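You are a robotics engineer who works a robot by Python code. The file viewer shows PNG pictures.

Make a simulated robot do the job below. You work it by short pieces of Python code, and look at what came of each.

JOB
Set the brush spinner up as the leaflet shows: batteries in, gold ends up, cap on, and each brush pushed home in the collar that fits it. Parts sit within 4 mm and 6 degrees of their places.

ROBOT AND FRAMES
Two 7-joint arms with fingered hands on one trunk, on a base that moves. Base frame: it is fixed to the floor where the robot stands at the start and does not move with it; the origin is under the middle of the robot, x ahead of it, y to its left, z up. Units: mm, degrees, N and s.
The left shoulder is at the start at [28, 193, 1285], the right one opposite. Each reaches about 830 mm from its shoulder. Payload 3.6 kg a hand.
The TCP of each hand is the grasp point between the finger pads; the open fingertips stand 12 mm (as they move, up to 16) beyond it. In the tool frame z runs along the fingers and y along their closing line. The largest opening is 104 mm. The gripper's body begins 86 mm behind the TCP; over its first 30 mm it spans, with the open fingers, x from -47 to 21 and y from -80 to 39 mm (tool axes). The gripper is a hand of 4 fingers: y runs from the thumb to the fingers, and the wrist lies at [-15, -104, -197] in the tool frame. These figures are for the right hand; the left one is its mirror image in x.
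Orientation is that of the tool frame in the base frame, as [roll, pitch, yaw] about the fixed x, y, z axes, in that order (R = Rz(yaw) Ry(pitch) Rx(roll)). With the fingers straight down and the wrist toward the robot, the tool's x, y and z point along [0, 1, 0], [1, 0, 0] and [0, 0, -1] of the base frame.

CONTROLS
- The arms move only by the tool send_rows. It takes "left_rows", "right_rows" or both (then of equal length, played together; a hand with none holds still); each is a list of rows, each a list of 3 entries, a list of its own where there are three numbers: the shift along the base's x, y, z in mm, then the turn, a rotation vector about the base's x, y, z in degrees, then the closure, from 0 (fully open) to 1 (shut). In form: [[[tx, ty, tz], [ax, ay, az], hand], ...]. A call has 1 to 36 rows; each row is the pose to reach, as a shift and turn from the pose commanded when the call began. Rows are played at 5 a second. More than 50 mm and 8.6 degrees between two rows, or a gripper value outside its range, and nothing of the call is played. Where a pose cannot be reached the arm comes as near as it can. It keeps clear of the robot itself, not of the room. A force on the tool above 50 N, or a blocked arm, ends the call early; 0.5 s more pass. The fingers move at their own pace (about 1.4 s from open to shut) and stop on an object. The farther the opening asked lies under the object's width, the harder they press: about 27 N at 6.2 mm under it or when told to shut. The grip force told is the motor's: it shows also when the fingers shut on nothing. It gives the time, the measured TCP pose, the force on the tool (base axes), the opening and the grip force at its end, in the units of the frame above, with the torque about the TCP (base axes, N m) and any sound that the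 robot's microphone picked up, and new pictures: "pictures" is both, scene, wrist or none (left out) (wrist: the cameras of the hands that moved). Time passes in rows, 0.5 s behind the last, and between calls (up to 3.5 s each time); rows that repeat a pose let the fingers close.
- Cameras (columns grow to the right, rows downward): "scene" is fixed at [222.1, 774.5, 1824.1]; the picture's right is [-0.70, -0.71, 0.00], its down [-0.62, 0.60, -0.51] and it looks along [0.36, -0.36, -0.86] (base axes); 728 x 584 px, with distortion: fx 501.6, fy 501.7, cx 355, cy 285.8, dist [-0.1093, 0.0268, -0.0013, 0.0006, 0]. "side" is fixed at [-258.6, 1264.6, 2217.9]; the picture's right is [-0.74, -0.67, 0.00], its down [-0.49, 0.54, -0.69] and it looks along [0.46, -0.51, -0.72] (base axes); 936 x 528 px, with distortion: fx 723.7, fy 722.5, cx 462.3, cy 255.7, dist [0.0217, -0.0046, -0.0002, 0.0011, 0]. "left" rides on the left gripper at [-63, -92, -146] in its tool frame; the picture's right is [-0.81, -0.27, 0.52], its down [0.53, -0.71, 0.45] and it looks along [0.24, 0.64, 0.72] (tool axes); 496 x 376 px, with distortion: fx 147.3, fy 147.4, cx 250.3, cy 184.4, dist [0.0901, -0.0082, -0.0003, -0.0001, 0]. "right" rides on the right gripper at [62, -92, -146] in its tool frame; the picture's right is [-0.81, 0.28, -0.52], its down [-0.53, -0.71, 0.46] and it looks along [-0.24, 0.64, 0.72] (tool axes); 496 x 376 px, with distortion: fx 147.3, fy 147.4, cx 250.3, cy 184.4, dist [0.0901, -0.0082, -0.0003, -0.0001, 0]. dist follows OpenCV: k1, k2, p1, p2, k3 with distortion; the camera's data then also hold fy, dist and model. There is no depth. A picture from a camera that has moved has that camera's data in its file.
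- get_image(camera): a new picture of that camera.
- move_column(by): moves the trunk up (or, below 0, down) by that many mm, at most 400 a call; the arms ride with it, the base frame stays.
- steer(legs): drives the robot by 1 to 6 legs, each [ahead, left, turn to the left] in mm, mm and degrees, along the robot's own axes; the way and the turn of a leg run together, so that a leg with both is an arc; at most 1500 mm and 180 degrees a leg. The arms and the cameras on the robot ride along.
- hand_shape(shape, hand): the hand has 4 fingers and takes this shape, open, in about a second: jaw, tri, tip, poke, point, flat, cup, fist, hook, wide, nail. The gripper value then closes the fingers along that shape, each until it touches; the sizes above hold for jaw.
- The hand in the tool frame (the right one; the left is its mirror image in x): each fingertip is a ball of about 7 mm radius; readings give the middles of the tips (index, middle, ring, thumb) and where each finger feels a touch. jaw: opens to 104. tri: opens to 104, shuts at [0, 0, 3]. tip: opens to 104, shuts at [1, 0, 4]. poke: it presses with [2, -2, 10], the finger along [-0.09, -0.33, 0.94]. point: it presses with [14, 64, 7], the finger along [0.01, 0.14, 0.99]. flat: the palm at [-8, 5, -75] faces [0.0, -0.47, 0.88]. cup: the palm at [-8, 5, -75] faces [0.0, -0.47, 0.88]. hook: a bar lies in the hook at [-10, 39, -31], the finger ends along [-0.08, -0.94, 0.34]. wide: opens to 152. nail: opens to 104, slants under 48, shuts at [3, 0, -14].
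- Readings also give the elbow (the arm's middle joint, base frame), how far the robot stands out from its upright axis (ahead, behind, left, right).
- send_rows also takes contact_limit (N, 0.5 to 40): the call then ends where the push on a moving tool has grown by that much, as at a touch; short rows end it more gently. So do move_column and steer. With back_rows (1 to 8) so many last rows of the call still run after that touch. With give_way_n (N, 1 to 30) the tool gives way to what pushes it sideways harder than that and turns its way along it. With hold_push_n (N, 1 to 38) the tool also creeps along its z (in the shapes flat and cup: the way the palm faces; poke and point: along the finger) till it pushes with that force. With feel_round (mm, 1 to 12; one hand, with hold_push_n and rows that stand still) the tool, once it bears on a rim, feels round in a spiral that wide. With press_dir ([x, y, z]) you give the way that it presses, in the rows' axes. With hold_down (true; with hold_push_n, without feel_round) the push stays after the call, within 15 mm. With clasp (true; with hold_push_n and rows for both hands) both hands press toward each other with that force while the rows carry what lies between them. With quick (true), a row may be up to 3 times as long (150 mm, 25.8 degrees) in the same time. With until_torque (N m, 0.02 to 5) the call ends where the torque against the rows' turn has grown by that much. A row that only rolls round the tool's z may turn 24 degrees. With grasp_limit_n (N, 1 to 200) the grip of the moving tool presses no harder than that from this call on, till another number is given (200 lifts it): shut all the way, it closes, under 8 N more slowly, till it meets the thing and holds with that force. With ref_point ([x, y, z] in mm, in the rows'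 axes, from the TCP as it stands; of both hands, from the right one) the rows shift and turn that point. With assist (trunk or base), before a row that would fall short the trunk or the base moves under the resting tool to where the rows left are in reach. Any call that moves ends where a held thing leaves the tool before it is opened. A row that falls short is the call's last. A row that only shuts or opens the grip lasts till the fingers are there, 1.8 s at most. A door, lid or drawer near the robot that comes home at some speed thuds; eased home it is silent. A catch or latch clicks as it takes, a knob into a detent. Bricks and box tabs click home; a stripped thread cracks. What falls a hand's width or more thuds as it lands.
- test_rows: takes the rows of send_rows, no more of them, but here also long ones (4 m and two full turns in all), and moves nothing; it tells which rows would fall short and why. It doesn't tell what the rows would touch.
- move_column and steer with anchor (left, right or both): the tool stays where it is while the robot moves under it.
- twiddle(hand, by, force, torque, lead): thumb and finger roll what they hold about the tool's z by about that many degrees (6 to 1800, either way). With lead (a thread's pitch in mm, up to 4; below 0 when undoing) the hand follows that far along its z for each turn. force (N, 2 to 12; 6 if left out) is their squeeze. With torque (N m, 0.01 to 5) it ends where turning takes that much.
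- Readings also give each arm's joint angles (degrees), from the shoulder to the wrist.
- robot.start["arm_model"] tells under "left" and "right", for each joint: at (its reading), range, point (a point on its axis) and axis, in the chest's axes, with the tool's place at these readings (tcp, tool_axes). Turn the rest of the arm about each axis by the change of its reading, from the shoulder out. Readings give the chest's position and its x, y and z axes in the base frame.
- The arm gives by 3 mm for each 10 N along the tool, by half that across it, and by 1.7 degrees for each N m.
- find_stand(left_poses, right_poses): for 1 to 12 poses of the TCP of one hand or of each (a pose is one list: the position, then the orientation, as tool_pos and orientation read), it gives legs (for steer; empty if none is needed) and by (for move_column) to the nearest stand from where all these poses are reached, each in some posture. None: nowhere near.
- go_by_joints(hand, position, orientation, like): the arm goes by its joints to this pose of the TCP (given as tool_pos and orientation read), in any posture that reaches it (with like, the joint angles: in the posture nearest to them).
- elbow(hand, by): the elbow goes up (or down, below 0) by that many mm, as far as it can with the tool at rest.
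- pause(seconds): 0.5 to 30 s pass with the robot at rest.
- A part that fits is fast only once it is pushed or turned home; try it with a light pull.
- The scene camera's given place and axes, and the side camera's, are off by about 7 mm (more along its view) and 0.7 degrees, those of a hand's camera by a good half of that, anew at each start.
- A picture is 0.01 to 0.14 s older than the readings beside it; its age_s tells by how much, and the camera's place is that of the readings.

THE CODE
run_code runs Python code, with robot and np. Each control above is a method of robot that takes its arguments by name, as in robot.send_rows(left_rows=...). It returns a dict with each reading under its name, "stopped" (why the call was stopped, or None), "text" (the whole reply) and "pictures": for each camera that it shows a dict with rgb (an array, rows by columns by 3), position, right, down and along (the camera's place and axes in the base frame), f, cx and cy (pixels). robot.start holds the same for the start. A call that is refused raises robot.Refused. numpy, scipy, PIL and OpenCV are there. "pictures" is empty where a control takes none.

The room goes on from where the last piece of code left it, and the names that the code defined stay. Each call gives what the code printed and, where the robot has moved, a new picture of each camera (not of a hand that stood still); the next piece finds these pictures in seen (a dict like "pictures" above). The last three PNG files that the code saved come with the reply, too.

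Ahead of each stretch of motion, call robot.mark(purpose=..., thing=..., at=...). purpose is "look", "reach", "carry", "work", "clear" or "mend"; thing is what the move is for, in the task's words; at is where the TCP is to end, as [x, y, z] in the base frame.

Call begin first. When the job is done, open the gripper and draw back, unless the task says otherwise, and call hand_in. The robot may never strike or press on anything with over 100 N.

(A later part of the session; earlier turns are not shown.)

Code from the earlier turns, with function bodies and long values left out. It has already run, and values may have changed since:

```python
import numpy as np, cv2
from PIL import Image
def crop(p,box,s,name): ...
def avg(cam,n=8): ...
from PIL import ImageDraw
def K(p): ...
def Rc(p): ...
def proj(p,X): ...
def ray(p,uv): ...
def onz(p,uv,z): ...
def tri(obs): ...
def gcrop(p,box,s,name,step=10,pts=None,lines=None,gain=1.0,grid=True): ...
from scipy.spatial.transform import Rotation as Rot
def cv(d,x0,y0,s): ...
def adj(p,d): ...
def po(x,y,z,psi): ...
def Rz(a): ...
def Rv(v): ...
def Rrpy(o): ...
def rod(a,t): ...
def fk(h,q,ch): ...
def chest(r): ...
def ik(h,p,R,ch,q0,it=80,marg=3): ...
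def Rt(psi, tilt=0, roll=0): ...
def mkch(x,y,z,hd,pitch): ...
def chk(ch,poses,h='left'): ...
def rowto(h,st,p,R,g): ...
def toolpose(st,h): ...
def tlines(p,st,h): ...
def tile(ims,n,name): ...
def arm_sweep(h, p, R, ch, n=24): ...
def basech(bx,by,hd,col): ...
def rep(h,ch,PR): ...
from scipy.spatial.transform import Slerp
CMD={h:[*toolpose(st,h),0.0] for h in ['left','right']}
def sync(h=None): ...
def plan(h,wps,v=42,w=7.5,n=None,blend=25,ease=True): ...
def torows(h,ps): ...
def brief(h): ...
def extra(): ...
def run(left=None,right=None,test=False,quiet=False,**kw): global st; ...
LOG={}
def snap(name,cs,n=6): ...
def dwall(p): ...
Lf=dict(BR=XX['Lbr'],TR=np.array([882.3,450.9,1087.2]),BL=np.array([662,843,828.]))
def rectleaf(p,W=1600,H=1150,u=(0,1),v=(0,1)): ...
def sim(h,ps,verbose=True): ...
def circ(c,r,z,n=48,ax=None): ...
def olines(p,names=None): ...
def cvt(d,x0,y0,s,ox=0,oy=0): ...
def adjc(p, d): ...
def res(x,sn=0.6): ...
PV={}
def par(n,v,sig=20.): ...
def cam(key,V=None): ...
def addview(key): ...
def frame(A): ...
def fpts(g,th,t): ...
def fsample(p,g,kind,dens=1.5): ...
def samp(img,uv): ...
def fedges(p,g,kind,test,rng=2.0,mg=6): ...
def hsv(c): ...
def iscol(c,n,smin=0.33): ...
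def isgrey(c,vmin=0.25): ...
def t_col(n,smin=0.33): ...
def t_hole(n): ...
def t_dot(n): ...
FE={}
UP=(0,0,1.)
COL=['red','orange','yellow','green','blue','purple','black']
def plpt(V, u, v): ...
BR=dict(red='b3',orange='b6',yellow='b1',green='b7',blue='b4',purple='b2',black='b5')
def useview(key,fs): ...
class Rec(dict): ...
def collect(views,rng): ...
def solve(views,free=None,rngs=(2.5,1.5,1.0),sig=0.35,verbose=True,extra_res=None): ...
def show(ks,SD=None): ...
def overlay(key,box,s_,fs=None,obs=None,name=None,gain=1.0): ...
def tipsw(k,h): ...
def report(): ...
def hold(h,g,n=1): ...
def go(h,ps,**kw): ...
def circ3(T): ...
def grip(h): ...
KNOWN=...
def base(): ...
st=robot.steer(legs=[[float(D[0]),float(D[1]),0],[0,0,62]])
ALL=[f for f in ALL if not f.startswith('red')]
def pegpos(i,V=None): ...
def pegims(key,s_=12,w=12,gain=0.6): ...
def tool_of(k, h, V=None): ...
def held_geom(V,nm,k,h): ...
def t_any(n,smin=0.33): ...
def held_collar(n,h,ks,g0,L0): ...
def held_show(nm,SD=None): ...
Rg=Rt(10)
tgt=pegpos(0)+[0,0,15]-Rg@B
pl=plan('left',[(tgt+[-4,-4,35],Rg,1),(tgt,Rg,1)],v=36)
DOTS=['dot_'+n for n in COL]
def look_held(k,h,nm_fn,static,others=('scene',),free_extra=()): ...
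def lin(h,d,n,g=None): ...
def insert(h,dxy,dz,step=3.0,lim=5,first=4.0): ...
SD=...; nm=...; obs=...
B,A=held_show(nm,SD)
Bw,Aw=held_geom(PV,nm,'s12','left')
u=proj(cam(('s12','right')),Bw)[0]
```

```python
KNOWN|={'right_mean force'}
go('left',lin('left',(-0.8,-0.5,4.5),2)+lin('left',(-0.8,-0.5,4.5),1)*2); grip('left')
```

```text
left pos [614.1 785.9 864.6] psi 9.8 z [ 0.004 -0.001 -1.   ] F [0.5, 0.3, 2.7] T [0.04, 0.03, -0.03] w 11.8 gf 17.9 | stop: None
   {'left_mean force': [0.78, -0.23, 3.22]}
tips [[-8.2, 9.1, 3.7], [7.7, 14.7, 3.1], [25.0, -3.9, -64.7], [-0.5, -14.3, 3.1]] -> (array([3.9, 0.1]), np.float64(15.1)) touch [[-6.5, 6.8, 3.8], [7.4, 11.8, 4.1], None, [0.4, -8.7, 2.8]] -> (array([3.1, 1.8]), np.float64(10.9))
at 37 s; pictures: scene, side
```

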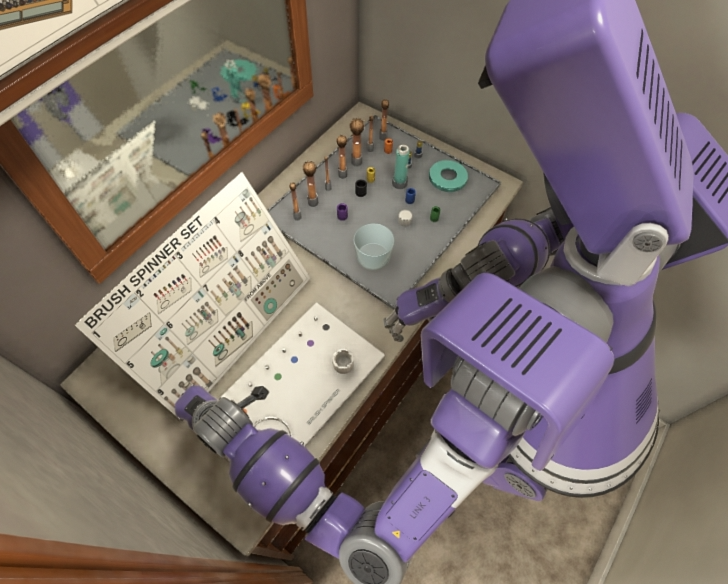

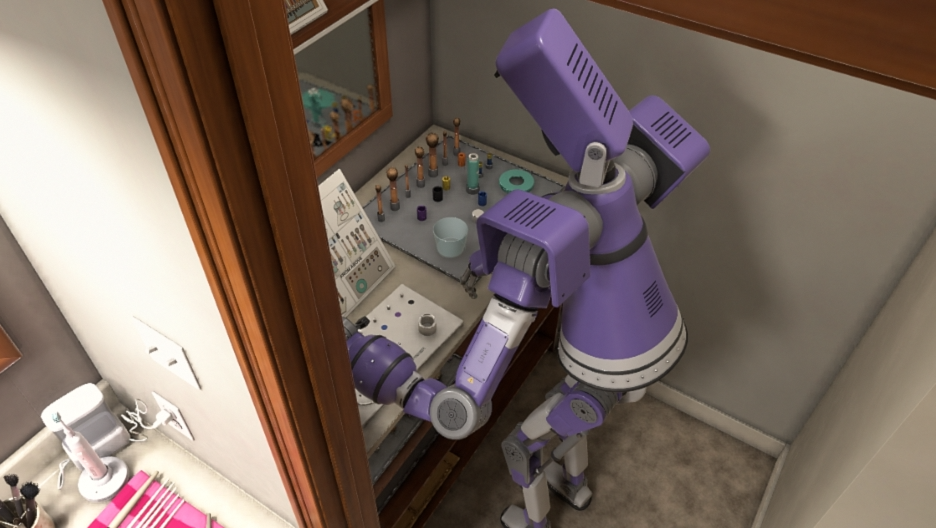

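```python
go('left',lin('left',(0,0,4.0),2)+lin('left',(0,0,4.0),1)*2); grip('left')
```

```text
left pos [614.8 786.  866.7] psi 9.8 z [ 0.002 -0.001 -1.   ] F [-0.8, -0.7, -0.6] T [-0.01, 0.04, -0.01] w 11.5 gf 17.8 | stop: None
   {'left_mean force': [-0.2, 0.28, 0.02]}
tips [[-8.2, 9.1, 3.7], [7.7, 14.7, 3.1], [25.0, -3.9, -64.7], [-0.5, -14.3, 3.1]] -> (array([3.9, 0.1]), np.float64(15.1)) touch [[-5.3, 7.2, 4.3], [7.2, 10.9, 2.8], None, [-0.6, -9.1, 2.7]] -> (array([3.4, 0.9]), np.float64(10.7))
at 38 s; pictures: scene, left, side
```

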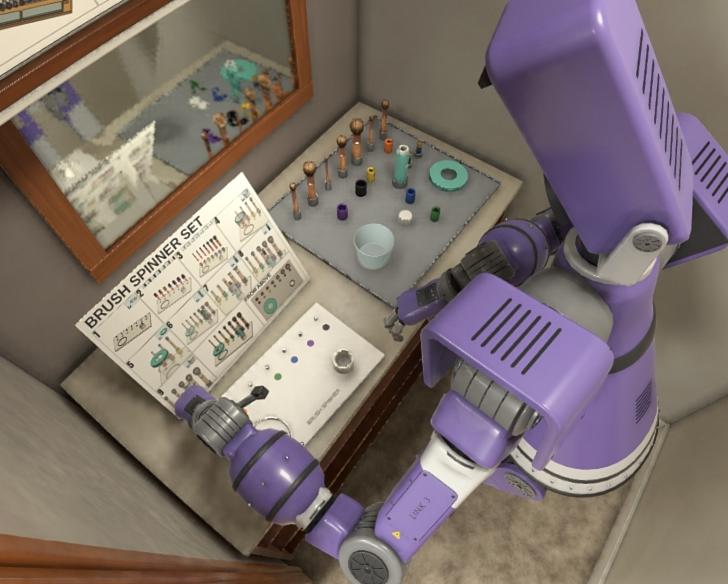

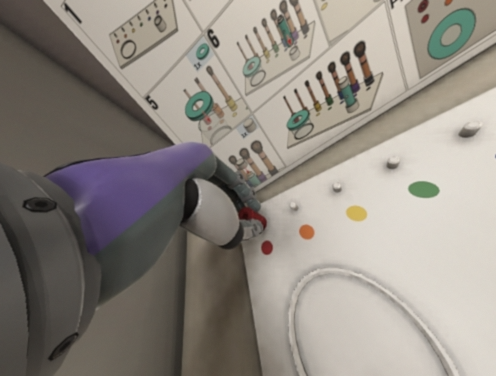

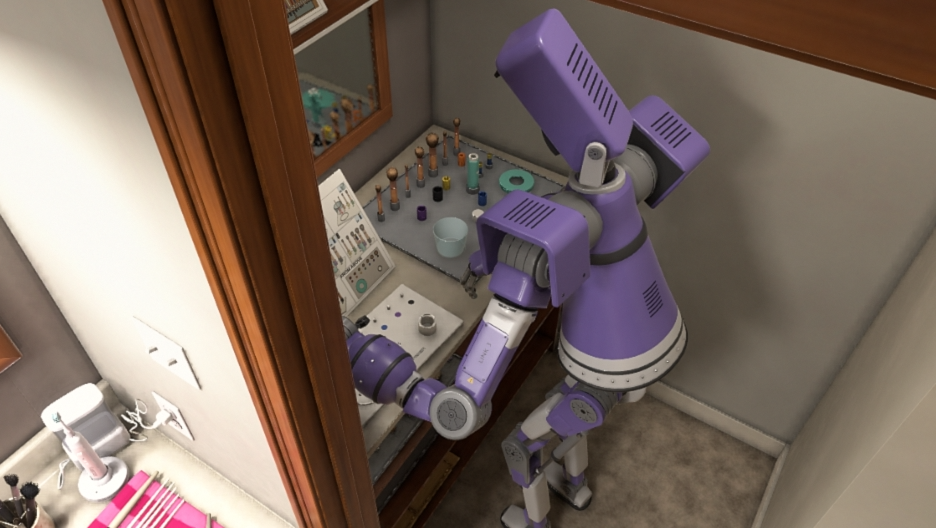

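```python
go('left',lin('left',(0,0,-4.0),2)); sync('left')
robot.mark(purpose='clear',thing='red collar',at=[330,590,860])
go('left',hold('left',0.62))
p0=CMD['left'][0]
pl=plan('left',[(p0+[0,0,55],None,0.62),((380,640,925),Rt(8),0.62),((350,590,915),Rt(5),0.62)],v=42)
sim('left',pl)
run(left=pl,test=True)
b=base()
for hd,bx,by in [(30,205,385),(25,210,385)]:
    Rr=Rz(hd-b[2]); f=lambda p:(Rr@(np.array(p)-[b[0],b[1],0])+[bx,by,0]).round()
    print(hd,f(pl[-1][0]),f(sim('left',pl,False)[-1]))
```

```text
left pos [614.1 786.5 863.6] psi 9.8 z [ 0.004 -0.001 -1.   ] F [0.6, -0.8, 2.5] T [-0.03, 0.01, 0.01] w 11.5 gf 18.0 | stop: None
left pos [614.  786.1 862.9] psi 9.8 z [ 0.002 -0.001 -1.   ] F [-0.3, -0.2, -0.1] T [0.0, 0.02, -0.01] w 39.6 gf 0.0 | stop: None
   {'left_mean force': [0.53, -0.18, 1.1]}
sim q [-38. -23.  45. 144.  58. -65. -48.] maxerr 44.3 elbow end [  27.  420. 1085.] min z 1048 min wall 685
TEST left hand would fall short: row 8, 9, 10, 11, 12 (row 8: joint 4 at its end (1 is at the shoulder); short by 16.0 mm and 0.0 degrees; the last pose is in reach with the trunk moved by -450.0 mm; with assist the robot looks for a place from which the rows are in reach)
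left 
30 [194. 675. 915.] [  -5.  368. 1085.]
25 [225. 675. 915.] [  -0.  387. 1085.]
at 40 s; pictures: scene, left, side
```

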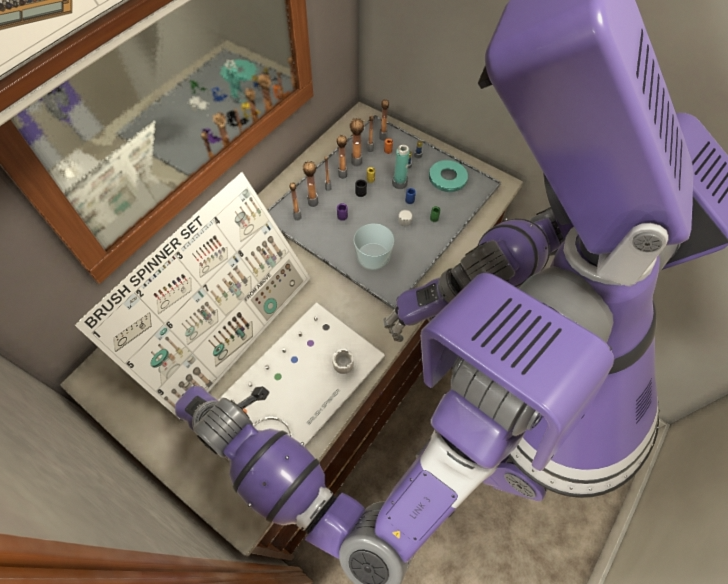

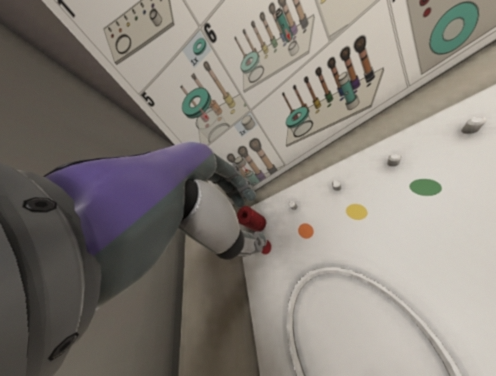

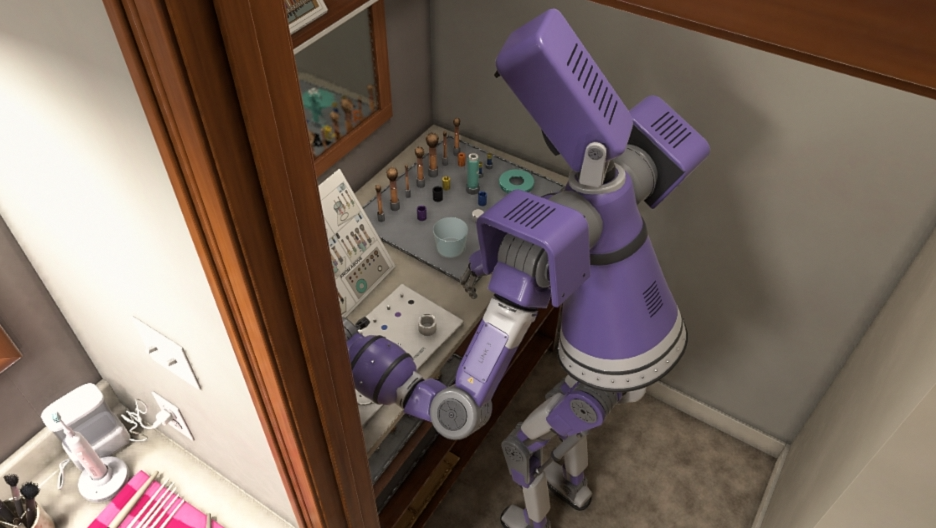

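```python
b=base(); pk=Rz(b[2])@np.array([285,235,0])+[b[0],b[1],912]
pl=plan('left',[(p0+[0,0,52],None,0.62),(pk,Rt(-40+b[2]),0.62)],v=42,blend=18)
sim('left',pl)
robot.mark(purpose='clear',thing='red collar',at=[float(x) for x in pk])
if run(left=pl,test=True):
    run(left=pl); print(st['left_elbow'])
    if not st['stopped']:
        robot.mark(purpose='reach',thing='orange collar',at=[887,1.5,861])
        st=robot.steer(legs=[[1,41,29]]); sync(); print(st['text'])
```

```text
sim q [-16.  44.  10. 136.  54. -64. -17.] maxerr 0.0 elbow end [ 157.  746. 1081.] min z 1053 min wall 964
TEST every row is in reach
left 
left pos [498.7 570.4 911.8] psi -39.0 z [-0.003  0.002 -1.   ] F [0.1, -0.9, 0.5] T [0.0, 0.0, -0.05] w 39.3 gf 0.0 | stop: None
[156.2, 745.3, 1083.0]
clock: 44.3
left_tool_pos: [337.5, 715.9, 911.5]
left_orientation: [-179.8, 0.1, 80.2]
left_ft_force: [-0.4, -0.3, -0.1]
left_ft_torque: [-0.05, 0.0, 0.03]
left_width: 39.3
left_gripper_force: 0.0
left_shape: tri
left_fingertips: [[-8.6, 26.5, 4.3], [9.2, 27.4, 4.3], [25.6, -6.7, -55.2], [0.6, -28.0, 2.7]]
left_joint angles: [-16.0, 44.8, 10.0, 135.4, 54.0, -64.0, -16.1]
left_elbow: [-44.7, 703.0, 1081.8]
right_tool_pos: [371.3, 543.6, 935.3]
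right_orientation: [-180.0, 0.1, 169.7]
right_ft_force: [-1.1, 0.3, -0.3]
right_ft_torque: [0.02, 0.0, -0.04]
right_width: 41.8
right_gripper_force: 0.0
right_shape: tri
right_fingertips: [[7.7, 28.2, 4.1], [-8.8, 27.6, 3.1], [-24.6, -7.5, -54.7], [0.1, -29.0, 3.0]]
right_joint angles: [36.3, 21.5, -72.4, 137.7, 10.1, -89.5, 33.1]
right_elbow: [480.4, 200.0, 1010.1]
trunk travel left (down, up): [-506.0, 30.0]
robot x, y, heading: [215.4, 371.9, 29.5]
stands out: [343.0, 260.0, 493.0, 353.0]
chest position: [217.3, 374.3, 1290.0]
chest axes: [[0.8431, 0.4809, -0.2406], [-0.4955, 0.8686, 0.0001], [0.2091, 0.1191, 0.9706]]
stops so far: 2
at 44 s; pictures: scene, right, left, side
```

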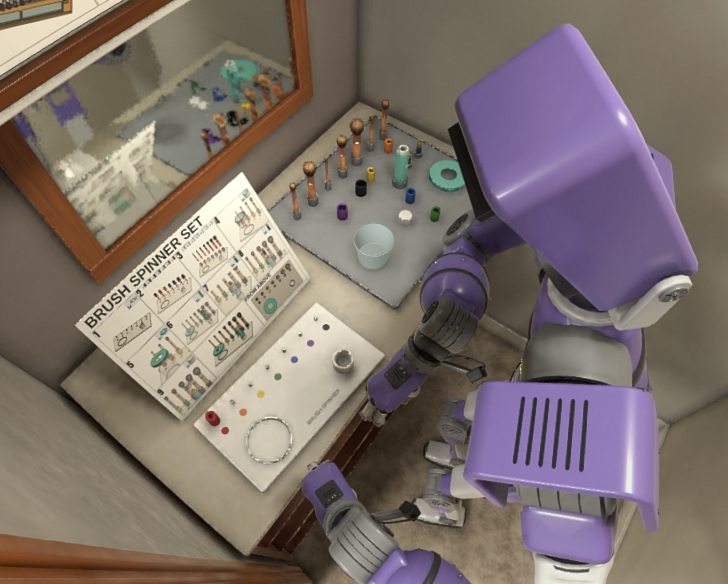

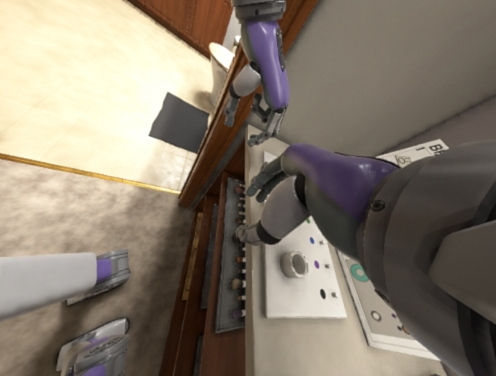

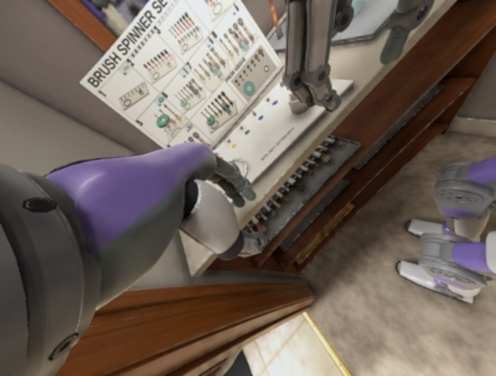

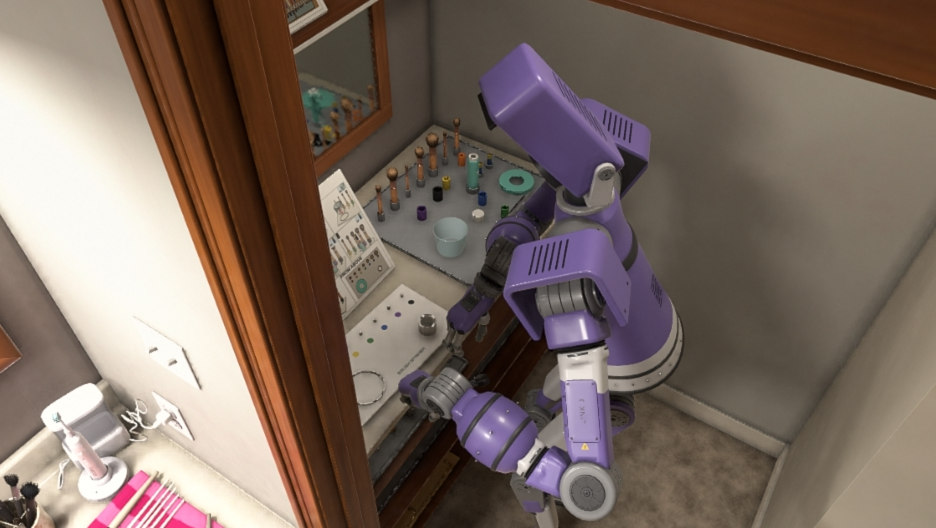

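```python
snap('s13',['left','right','scene','side'],n=12)
useview(('s13','left'),DOTS); useview(('s13','right'),DOTS)
def planeview(key,k,h,x0,s_=5,yr=(-150,80),zr=(-220,20),axis='x'):
    p=cam(key); t,R=toolpose(LOG[k]['st'],h)
    a,b=np.meshgrid(np.arange(yr[0],yr[1],1/s_),np.arange(zr[0],zr[1],1/s_))
    X=np.c_[np.full(a.size,x0),a.ravel(),b.ravel()] if axis=='x' else np.c_[a.ravel(),np.full(a.size,x0),b.ravel()]
    m=proj(p,X@R.T+t).astype(np.float32).reshape(*a.shape,2)
    im=Image.fromarray(cv2.remap(p['rgb'],m[...,0],m[...,1],cv2.INTER_CUBIC)); d=ImageDraw.Draw(im)
    for y in range(yr[0]//20*20+20,yr[1],20):
        for z in range(zr[0]//20*20+20,zr[1],20):
            X_,Y_=(y-yr[0])*s_,(z-zr[0])*s_; d.line([X_-3,Y_,X_+3,Y_],fill=(255,255,0)); d.line([X_,Y_-3,X_,Y_+3],fill=(255,255,0))
        d.text(((y-yr[0])*s_,2),str(y),fill=(255,255,0))
    for z in range(zr[0]//20*20+20,zr[1],20): d.text((2,(z-zr[0])*s_),str(z),fill=(255,255,0))
    print('camera in tool frame',np.round(R.T@(p['position']-t)))
    return im
tile([planeview(('s13','right'),'s13','left',0,4),planeview(('s13','left'),'s13','right',20,4,yr=(-100,100),axis='y')],2,'a.png')
planeview(('s1','scene'),'s1','right',0,4).save('b.png')
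```

```text
camera in tool frame [-261.   -2. -175.]
camera in tool frame [ 147.   99. -120.]
camera in tool frame [ 777. -252. -742.]
at 44 s; pictures: a.png, b.png
```

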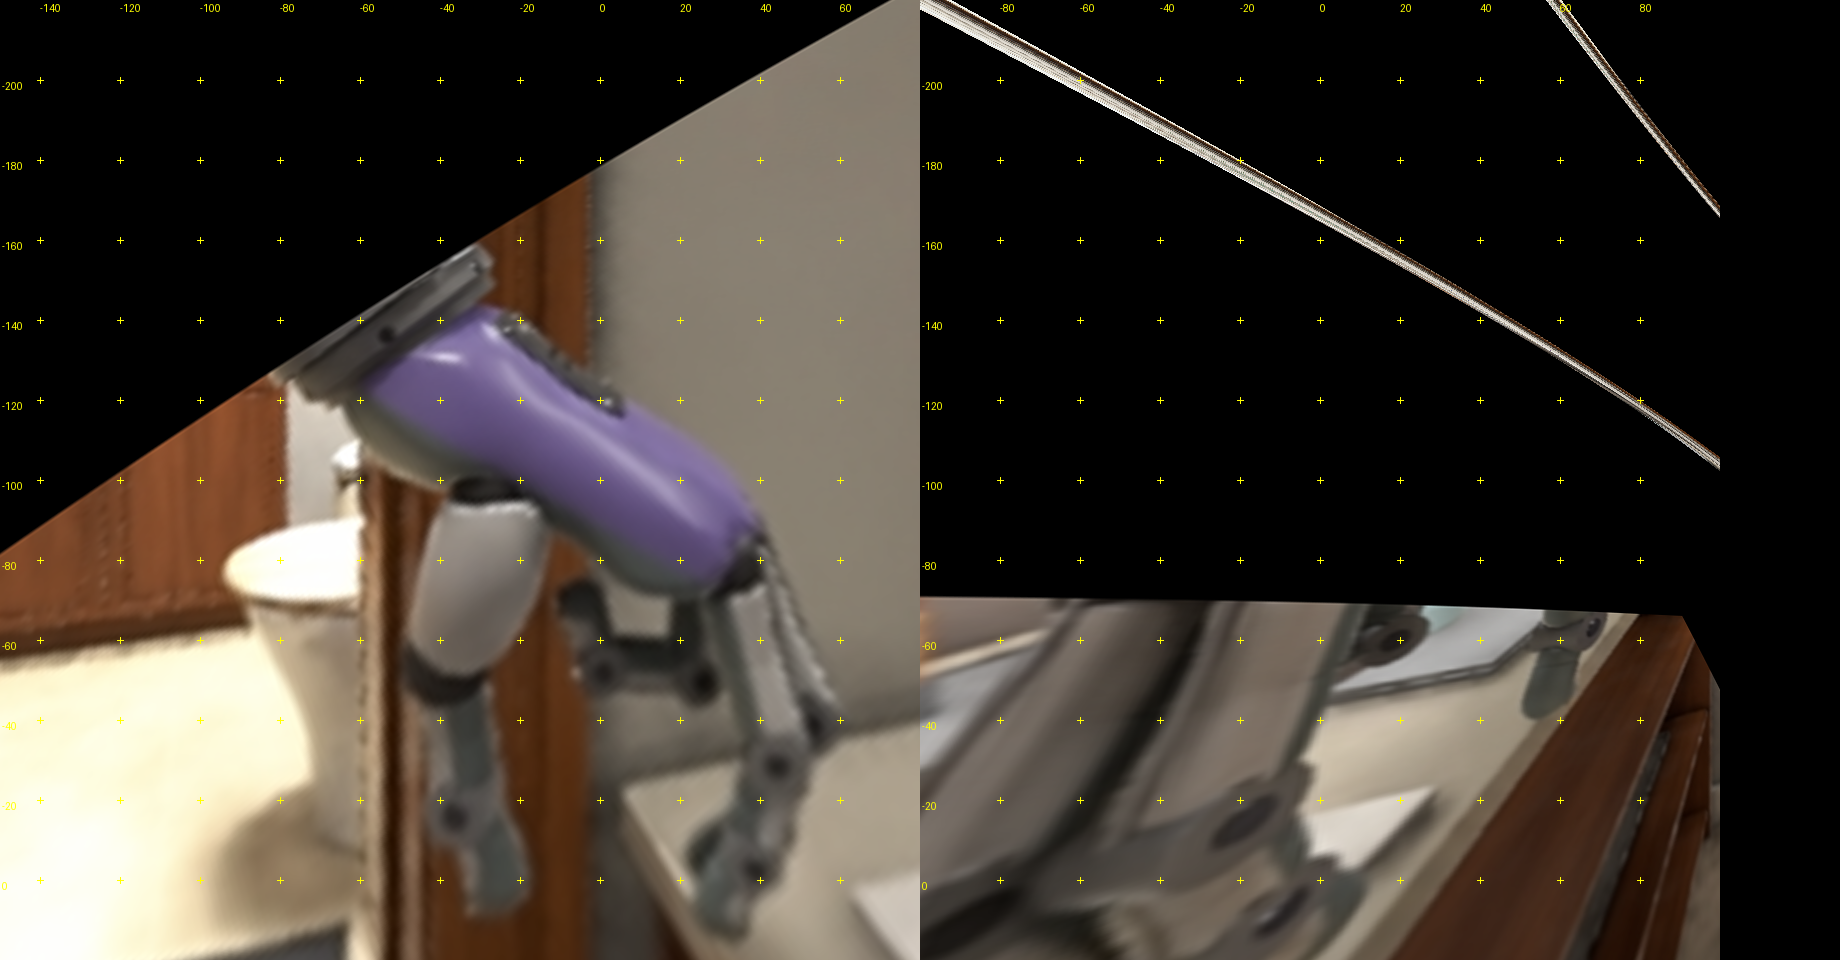

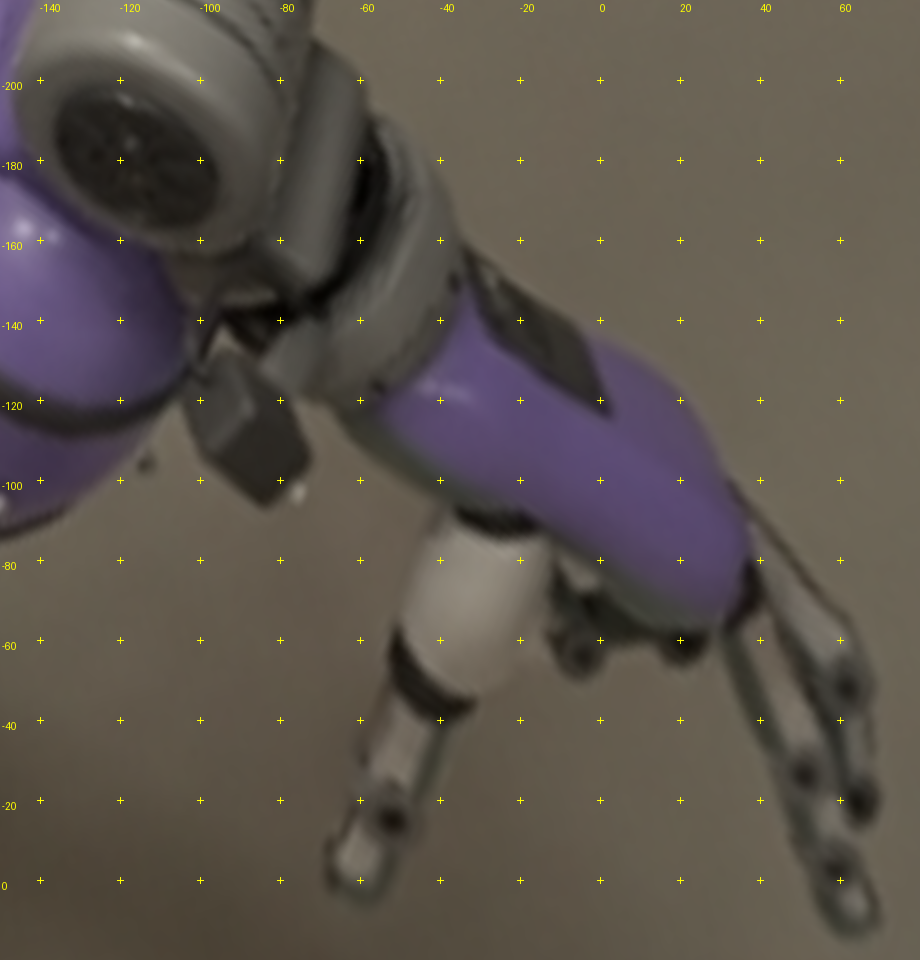

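```python
def profile(key,xy,zr=(825,1000),w=26,s_=5,gain=1.3):
    p=cam(key); c=np.r_[xy,0]; d_=c-p['position']; d_[2]=0; d_/=np.linalg.norm(d_); e=np.array([d_[1],-d_[0],0])
    a,b=np.meshgrid(np.arange(-w,w,1/s_),np.arange(zr[1],zr[0],-1/s_))
    X=c+a.reshape(-1,1)*e+b.reshape(-1,1)*np.array([0,0,1.])
    m=proj(p,X).astype(np.float32).reshape(*a.shape,2)
    rgb=np.clip(255*(p['rgb']/255.)**(1/gain),0,255).astype(np.uint8)
    im=Image.fromarray(cv2.remap(rgb,m[...,0],m[...,1],cv2.INTER_CUBIC)); d=ImageDraw.Draw(im)
    for z in range(zr[0]//10*10+10,zr[1],10):
        Y=(zr[1]-z)*s_; d.line([0,Y,8,Y],fill=(255,255,0)); d.text((10,Y-5),str(z),fill=(255,255,0)); d.line([w*s_-2,Y,w*s_+2,Y],fill=(255,255,0))
    for x in range(-(int(w)//10)*10,int(w),10): d.line([(x+w)*s_,0,(x+w)*s_,12],fill=(255,255,0))
    return im
XY=lambda n:np.array([PV[n+'.x'],PV[n+'.y']])
tile([profile(k,XY(BR[n])) for k in [('s5','right'),('s3','left')] for n in COL],7,'a.png')
tile([profile(('s5','right'),XY(n),(825,975),30,6) for n in ['sp','bat1','bat2','cap']]+[profile(('s7','left'),XY('bat1'),(825,975),30,6)],5,'b.png')
```

```text
at 44 s; pictures: a.png, b.png
```

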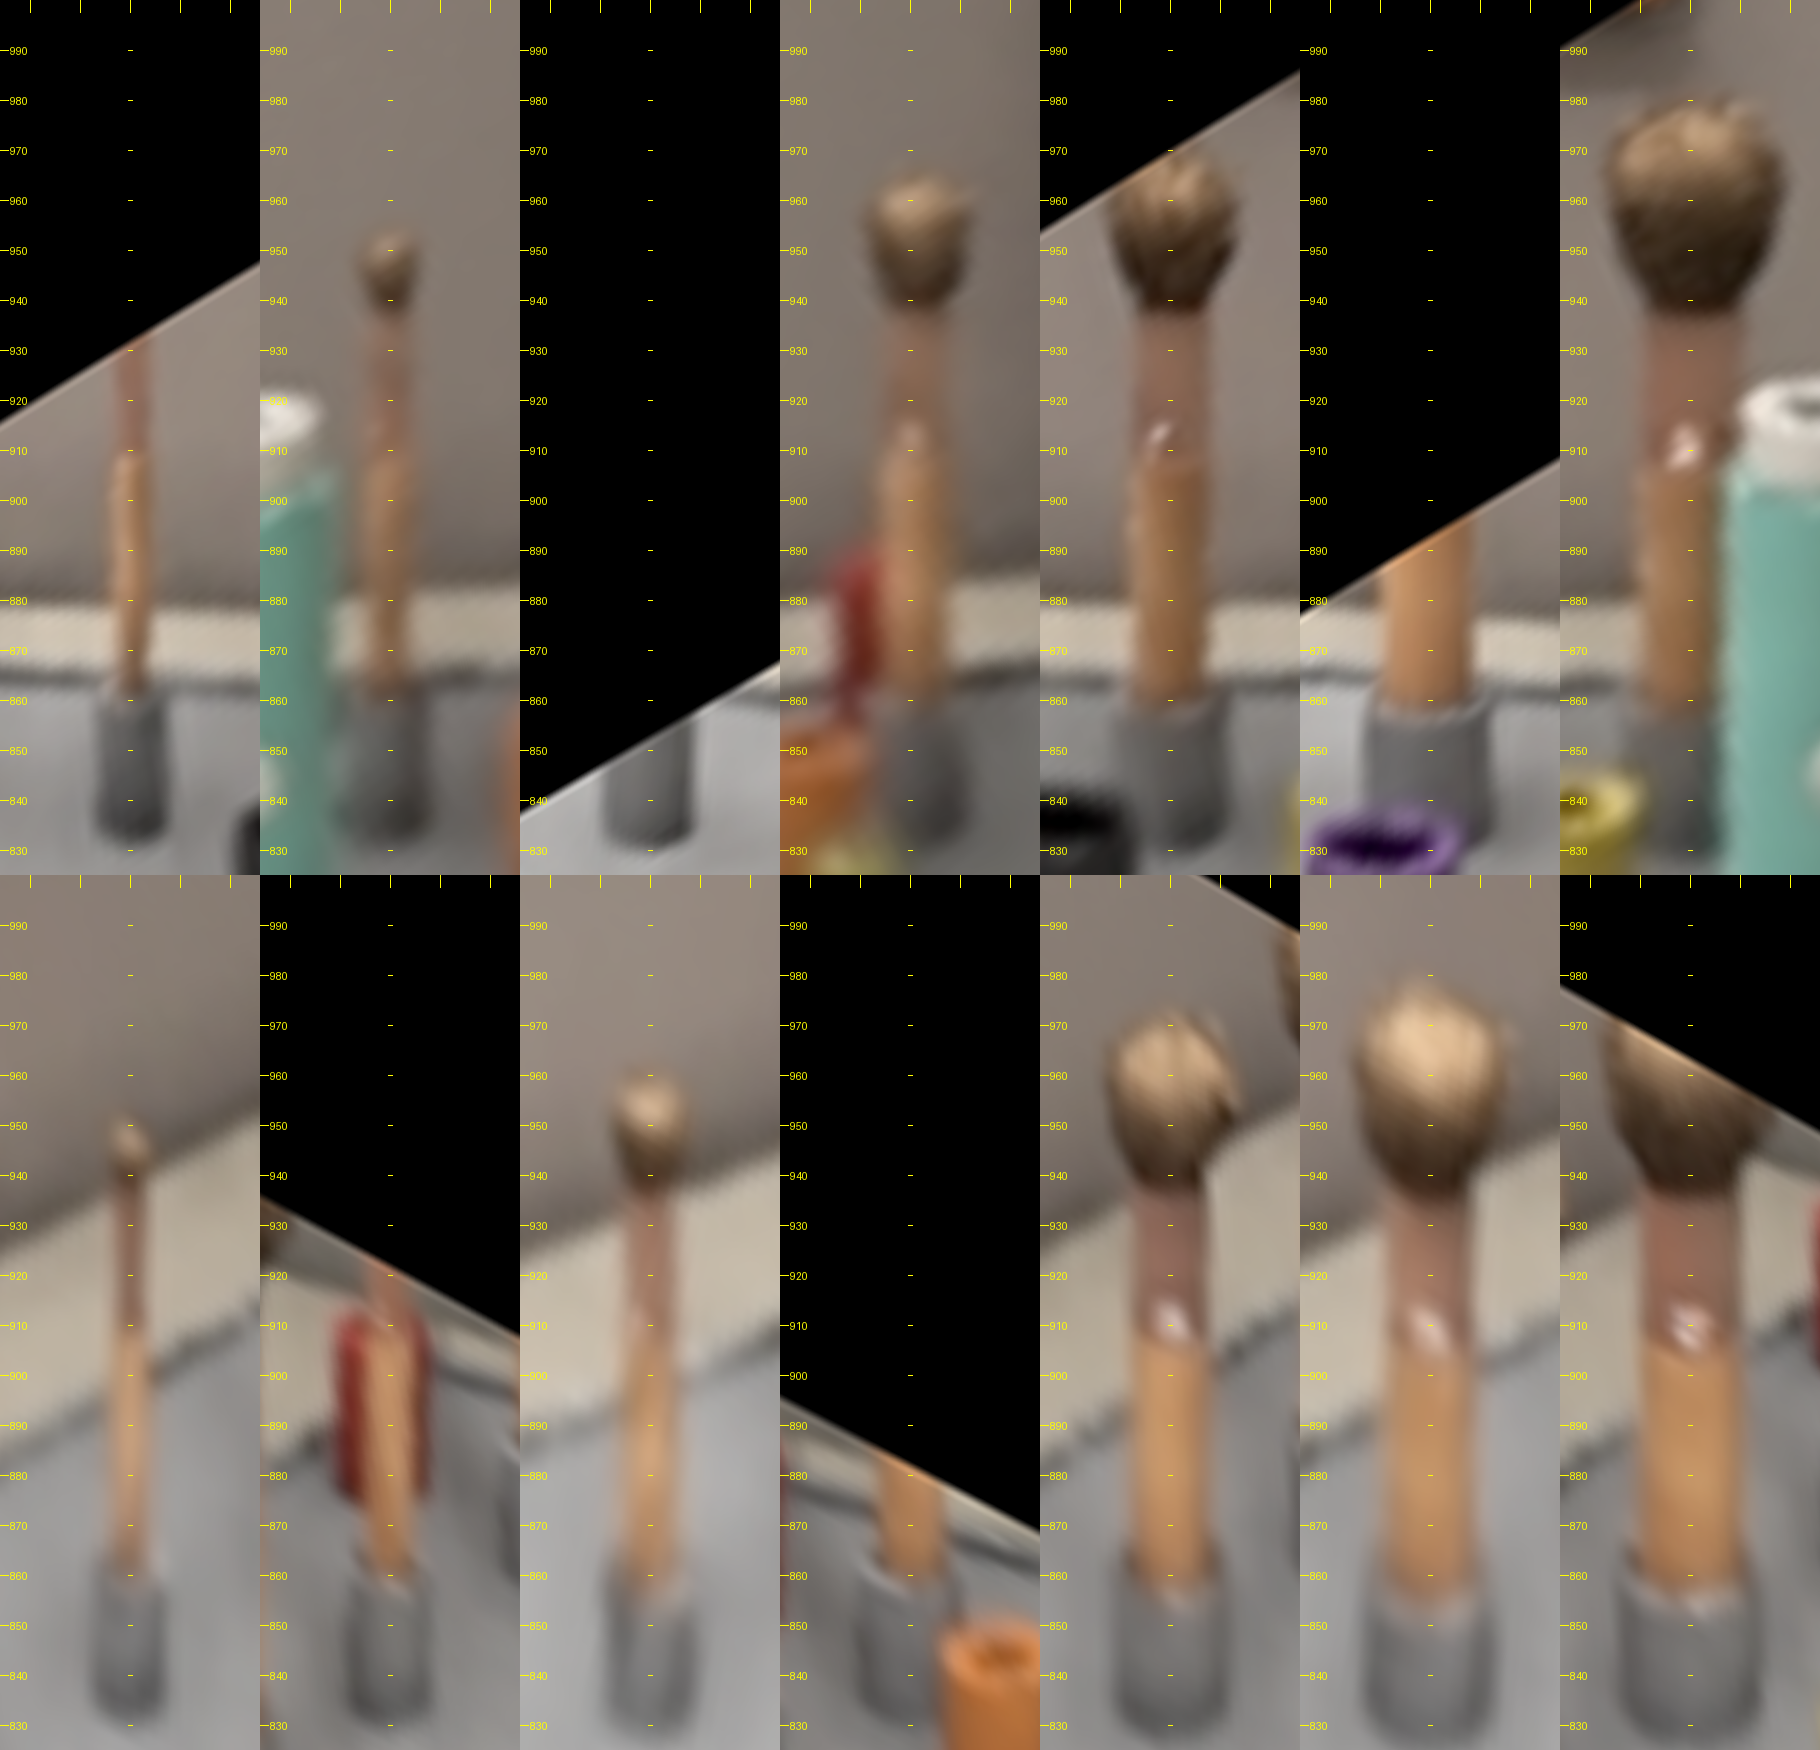

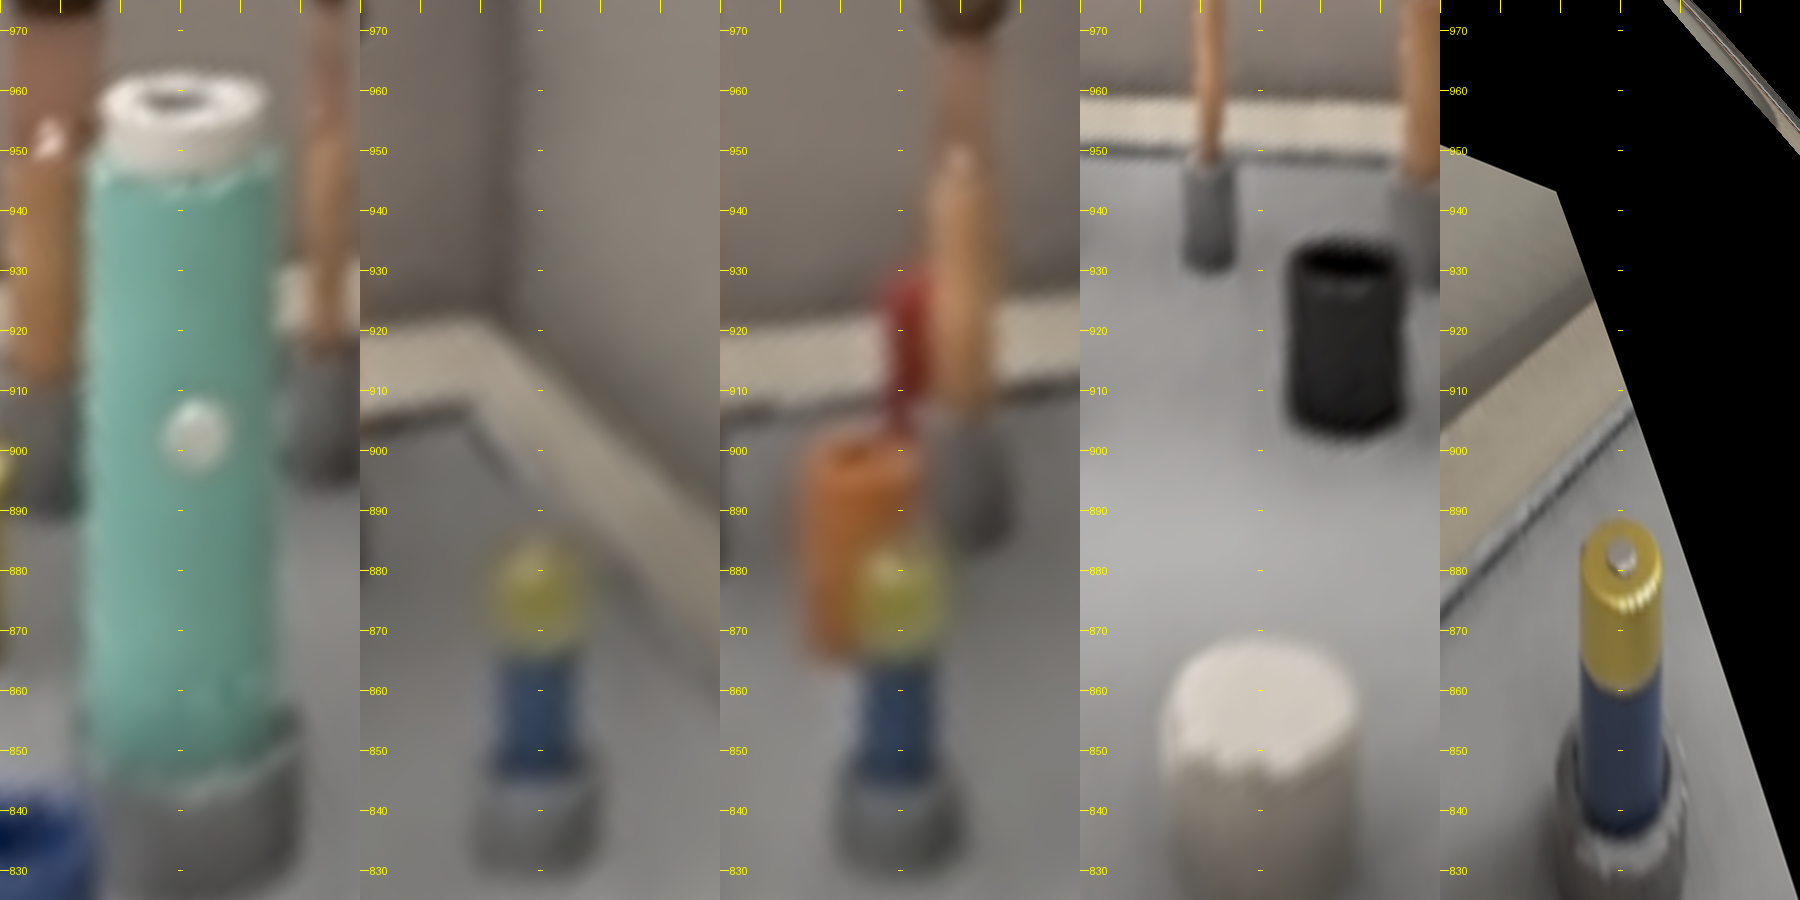

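```python
def seg(a,b,r,r2=None,n=None):
    a=np.array(a,float);b=np.array(b,float); r2=r if r2 is None else r2; n=n or max(2,int(np.linalg.norm(b-a)/4)+1); t=np.linspace(0,1,n)[:,None]
    return np.c_[a+(b-a)*t,r+(r2-r)*t]
def handsph(w,h='right'):
    d=(w-39)/2  # tip shift
    S_={}
    S_['thumb']=np.vstack([seg((2,-26,-92),(1,-36-.3*d,-58),15),seg((1,-37-.35*d,-50),(0,-36-.7*d,-18),9),seg((0,-36-.7*d,-18),(0,-27-d,3),8.5,7.5)])
    S_['index']=np.vstack([seg((10,33,-82),(9,43+.35*d,-35),9),seg((9,43+.35*d,-35),(9,38+.7*d,-9),8),seg((9,38+.7*d,-9),(9,27+d,4),7.5)])
    S_['middle']=np.vstack([seg((-10,33,-85),(-9,51+.35*d,-45),9),seg((-9,51+.35*d,-45),(-9,43+.7*d,-15),8),seg((-9,43+.7*d,-15),(-9,27+d,4),7.5)])
    S_['ring']=np.vstack([seg((-31,22,-80),(-28,26,-38),9),seg((-28,26,-38),(-26,0,-39),8),seg((-26,0,-39),(-25,-7,-55),7.5)])
    S_['palm']=np.vstack([seg((x,-48,-123),(x,21,-90),20 ,17) for x in(3,-8,-19,-29)])
    S_['wrist']=np.vstack([seg((-15,-58,-146),(-15,-85,-175),36),seg((-30,-104,-197),(0,-104,-197),52)])
    S_['cam']=np.vstack([seg((62,-94,-149),(66,-102,-158),19),seg((20,-75,-160),(62,-98,-155),8)])
    if h=='left':
        for v in S_.values(): v[:,0]*=-1
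    return S_
HT=dict(b3=(950,4),b6=(953,6),b1=(959,7.5),b7=(964,10.5),b4=(970,13.5),b2=(975,15.5),b5=(980,18))
ZT=834.9; ZP=837.0
def brush_sph(b,xy,z0):
    top,rh=HT[b]; r=PV[b+'.r']; o=z0-ZT
    return np.vstack([seg((*xy,z0+r),(*xy,938+o),r),seg((*xy,940+o),(*xy,top+o-rh),r,rh)])
WORLD={}
for b in HT:
    WORLD[b]=brush_sph(b,XY(b),ZT); WORLD['hold_'+b]=seg((*XY(b),ZT),(*XY(b),858),PV[b+'.r']+4)
def collar_sph(n,xy,z0):
    r=PV[n+'.r']; a=np.linspace(0,2*np.pi,10,endpoint=False)
    return np.vstack([seg((xy[0]+(r-4)*np.cos(t),xy[1]+(r-4)*np.sin(t),z0+4),(xy[0]+(r-4)*np.cos(t),xy[1]+(r-4)*np.sin(t),z0+29.5),4.3) for t in a])
for n in COL[1:]: WORLD[n]=collar_sph(n,XY(n),ZT)
WORLD['red']=collar_sph('red',pegpos(0)[:2],ZP)
def ringsph(xy,r,z,rr,n=None):
    n=n or int(2*np.pi*r/4)+1; a=np.linspace(0,2*np.pi,n,endpoint=False); return np.c_[xy[0]+r*np.cos(a),xy[1]+r*np.sin(a),np.full(n,z),np.full(n,rr)]
WORLD['sp']=np.vstack([seg((*XY('sp'),845),(*XY('sp'),943),16),ringsph(XY('sp'),10,955,4)])
for b in ['bat1','bat2']: WORLD[b]=seg((*XY(b),840),(*XY(b),877),7.5)
WORLD['cap']=np.vstack([ringsph(XY('cap'),11,z,5.5) for z in(840,847,853)])
WORLD['bowl']=np.vstack([ringsph(XY('bowl'),r,z,3) for r,z in[(44,902),(42,890),(40,878),(38,866),(35,850)]])
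WORLD['ring']=np.vstack([ringsph(XY('ring'),r,842,7) for r in(28,36,44)])
WORLD['sock']=np.vstack([ringsph((521,521),20,z,4) for z in(850,858,866)])
Ln=np.cross(Lf['BL']-Lf['BR'],Lf['TR']-Lf['BR']); Ln/=np.linalg.norm(Ln); Ln*=-np.sign(Ln[0])
Lu=Lf['BL']-Lf['BR']; Lv=Lf['TR']-Lf['BR']
def leafdist(P_):
    q=P_-Lf['BR']; a=np.clip(q@Lu/(Lu@Lu),0,1); b=np.clip(q@Lv/(Lv@Lv),0,1); return np.linalg.norm(q-np.outer(a,Lu)-np.outer(b,Lv),axis=1)
from scipy.spatial.distance import cdist
def clear(p,R,w,ign=(),held=None,h='right',top=3):
    S_=handsph(w,h)
    if held is not None: S_['held']=held
    out=[]
    for part,s_ in S_.items():
        c=s_[:,:3]@R.T+p; r=s_[:,3]
        for n,o in WORLD.items():
            if n in ign or (part=='held' and 'held:'+n in ign): continue
            if np.linalg.norm(o[0,:2]-c[0,:2])>260: continue
            out.append((float((cdist(c,o[:,:3])-r[:,None]-o[None,:,3]).min()),part,n))
        out.append((float((leafdist(c)-r).min()),part,'leaflet'))
        out.append((float((dwall(c.T)-r).min()),part,'wall'))
        if part!='held': out.append((float((c[:,2]-r).min()-837),part,'table'))
    out.sort(); return [(round(a,1),b,c) for a,b,c in out[:top]]
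def pathclear(ps,ign=(),held=None,h='right',w=None):
    prev=CMD[h]; res_=[]
    for i,(p,R,g) in enumerate(ps):
        for f in (0.33,0.66,1):
            Ri=Slerp([0,1],Rot.from_matrix([prev[1],R]))(f).as_matrix()
            c=clear(prev[0]+(p-prev[0])*f,Ri,102*(1-g) if w is None else w,ign,held,h,top=1)[0]; res_.append((c[0],i,c[1],c[2]))
        prev=(p,R,g)
    res_.sort(); seen_=set(); o=[]
    for r_ in res_:
        if r_[3] not in seen_: seen_.add(r_[3]); o.append(r_)
    print('clearance',o[:4]); return o[0][0]
for n in COL[1:]:
    print(n); rs=[]
    for psi in range(-100,61,10):
        for roll in ([0,-6,6,-10,10] if n=='orange' else [0]):
            R=Rt(psi,0,roll); w=2*PV[n+'.r']+12
            c=min([clear(np.r_[XY(n),z],R,w,ign=(n,),top=2) for z in(861,880,900,920,945)])
            c=[x for x in c if x[2]!='table'] or c
            rs.append((psi,roll,c[0]))
    for r_ in rs:
        if n!='orange' or r_[2][0]>0: print('  ',r_)
```

```text
orange
   (-100, 0, (8.9, 'thumb', 'b6'))
   (-100, -6, (1.6, 'thumb', 'b6'))
   (-100, 6, (11.6, 'middle', 'table'))
   (-100, 10, (11.0, 'middle', 'table'))
   (-90, 0, (12.5, 'index', 'table'))
   (-90, -6, (3.9, 'palm', 'b7'))
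   (-90, 6, (11.6, 'middle', 'table'))
   (-90, 10, (11.0, 'middle', 'table'))
   (-80, 0, (9.1, 'index', 'b7'))
   (-80, -6, (0.9, 'palm', 'b7'))
   (-80, 6, (12.1, 'index', 'hold_b7'))
   (-80, 10, (12.0, 'index', 'hold_b7'))
   (-70, 0, (3.1, 'index', 'b7'))
   (-70, 6, (5.7, 'index', 'b7'))
   (-70, 10, (6.5, 'index', 'b7'))
   (-60, 10, (0.6, 'index', 'b7'))
yellow
   (-100, 0, (7.3, 'thumb', 'black'))
   (-90, 0, (4.2, 'thumb', 'black'))
   (-80, 0, (1.6, 'thumb', 'black'))
   (-70, 0, (1.6, 'thumb', 'black'))
   (-60, 0, (3.7, 'thumb', 'black'))
   (-50, 0, (6.6, 'thumb', 'black'))
   (-40, 0, (5.6, 'index', 'b5'))
   (-30, 0, (3.0, 'index', 'b5'))
   (-20, 0, (0.4, 'middle', 'b5'))
   (-10, 0, (-4.7, 'middle', 'b5'))
   (0, 0, (-5.4, 'middle', 'b5'))
   (10, 0, (-1.4, 'middle', 'b5'))
   (20, 0, (5.6, 'middle', 'b5'))
   (30, 0, (3.2, 'palm', 'b5'))
   (40, 0, (2.0, 'palm', 'b5'))
   (50, 0, (3.0, 'palm', 'b5'))
   (60, 0, (5.9, 'palm', 'b5'))
green
   (-100, 0, (12.5, 'index', 'table'))
   (-90, 0, (12.5, 'index', 'table'))
   (-80, 0, (12.5, 'index', 'table'))
   (-70, 0, (12.5, 'index', 'table'))
   (-60, 0, (12.5, 'index', 'table'))
   (-50, 0, (12.5, 'index', 'table'))
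   (-40, 0, (12.5, 'index', 'table'))
   (-30, 0, (12.5, 'index', 'table'))
   (-20, 0, (12.5, 'index', 'table'))
   (-10, 0, (12.5, 'index', 'table'))
   (0, 0, (12.5, 'index', 'table'))
   (10, 0, (12.5, 'index', 'table'))
   (20, 0, (12.5, 'index', 'table'))
   (30, 0, (12.5, 'index', 'table'))
   (40, 0, (12.5, 'index', 'table'))
   (50, 0, (12.5, 'index', 'table'))
   (60, 0, (12.5, 'index', 'table'))
blue
   (-100, 0, (12.5, 'index', 'table'))
   (-90, 0, (12.5, 'index', 'table'))
   (-80, 0, (12.5, 'index', 'table'))
   (-70, 0, (11.8, 'index', 'sp'))
   (-60, 0, (4.8, 'index', 'sp'))
   (-50, 0, (-1.3, 'index', 'sp'))
   (-40, 0, (-5.3, 'index', 'sp'))
   (-30, 0, (-5.5, 'index', 'sp'))
   (-20, 0, (-11.5, 'middle', 'sp'))
   (-10, 0, (-13.5, 'middle', 'sp'))
   (0, 0, (-8.4, 'middle', 'sp'))
   (10, 0, (-0.3, 'middle', 'sp'))
   (20, 0, (-3.6, 'palm', 'sp'))
   (30, 0, (-5.2, 'palm', 'sp'))
   (40, 0, (-4.3, 'palm', 'sp'))
   (50, 0, (-1.3, 'palm', 'sp'))
   (60, 0, (1.5, 'palm', 'sp'))
purple
   (-100, 0, (12.5, 'index', 'table'))
   (-90, 0, (12.5, 'index', 'table'))
   (-80, 0, (12.5, 'index', 'table'))
   (-70, 0, (12.5, 'index', 'table'))
   (-60, 0, (12.5, 'index', 'table'))
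   (-50, 0, (12.5, 'index', 'table'))
   (-40, 0, (12.5, 'index', 'table'))
   (-30, 0, (12.5, 'index', 'table'))
   (-20, 0, (12.5, 'index', 'table'))
   (-10, 0, (12.5, 'index', 'table'))
   (0, 0, (12.5, 'index', 'table'))
   (10, 0, (12.5, 'index', 'table'))
   (20, 0, (12.5, 'index', 'table'))
   (30, 0, (12.5, 'index', 'table'))
   (40, 0, (12.5, 'index', 'table'))
   (50, 0, (12.5, 'index', 'table'))
   (60, 0, (12.5, 'index', 'table'))
black
   (-100, 0, (-1.3, 'index', 'yellow'))
   (-90, 0, (-3.9, 'index', 'yellow'))
   (-80, 0, (-2.8, 'index', 'yellow'))
   (-70, 0, (-1.8, 'middle', 'yellow'))
   (-60, 0, (-3.5, 'middle', 'yellow'))
   (-50, 0, (-1.4, 'middle', 'yellow'))
   (-40, 0, (3.4, 'middle', 'yellow'))
   (-30, 0, (9.1, 'middle', 'yellow'))
   (-20, 0, (10.3, 'index', 'b4'))
   (-10, 0, (7.8, 'middle', 'b4'))
   (0, 0, (4.1, 'middle', 'b4'))
   (10, 0, (4.8, 'middle', 'b4'))
   (20, 0, (9.4, 'middle', 'b4'))
   (30, 0, (12.5, 'index', 'table'))
   (40, 0, (11.5, 'palm', 'b4'))
   (50, 0, (11.0, 'palm', 'b4'))
   (60, 0, (12.4, 'palm', 'b4'))
at 44 s; pictures: none, as the robot has not moved
```

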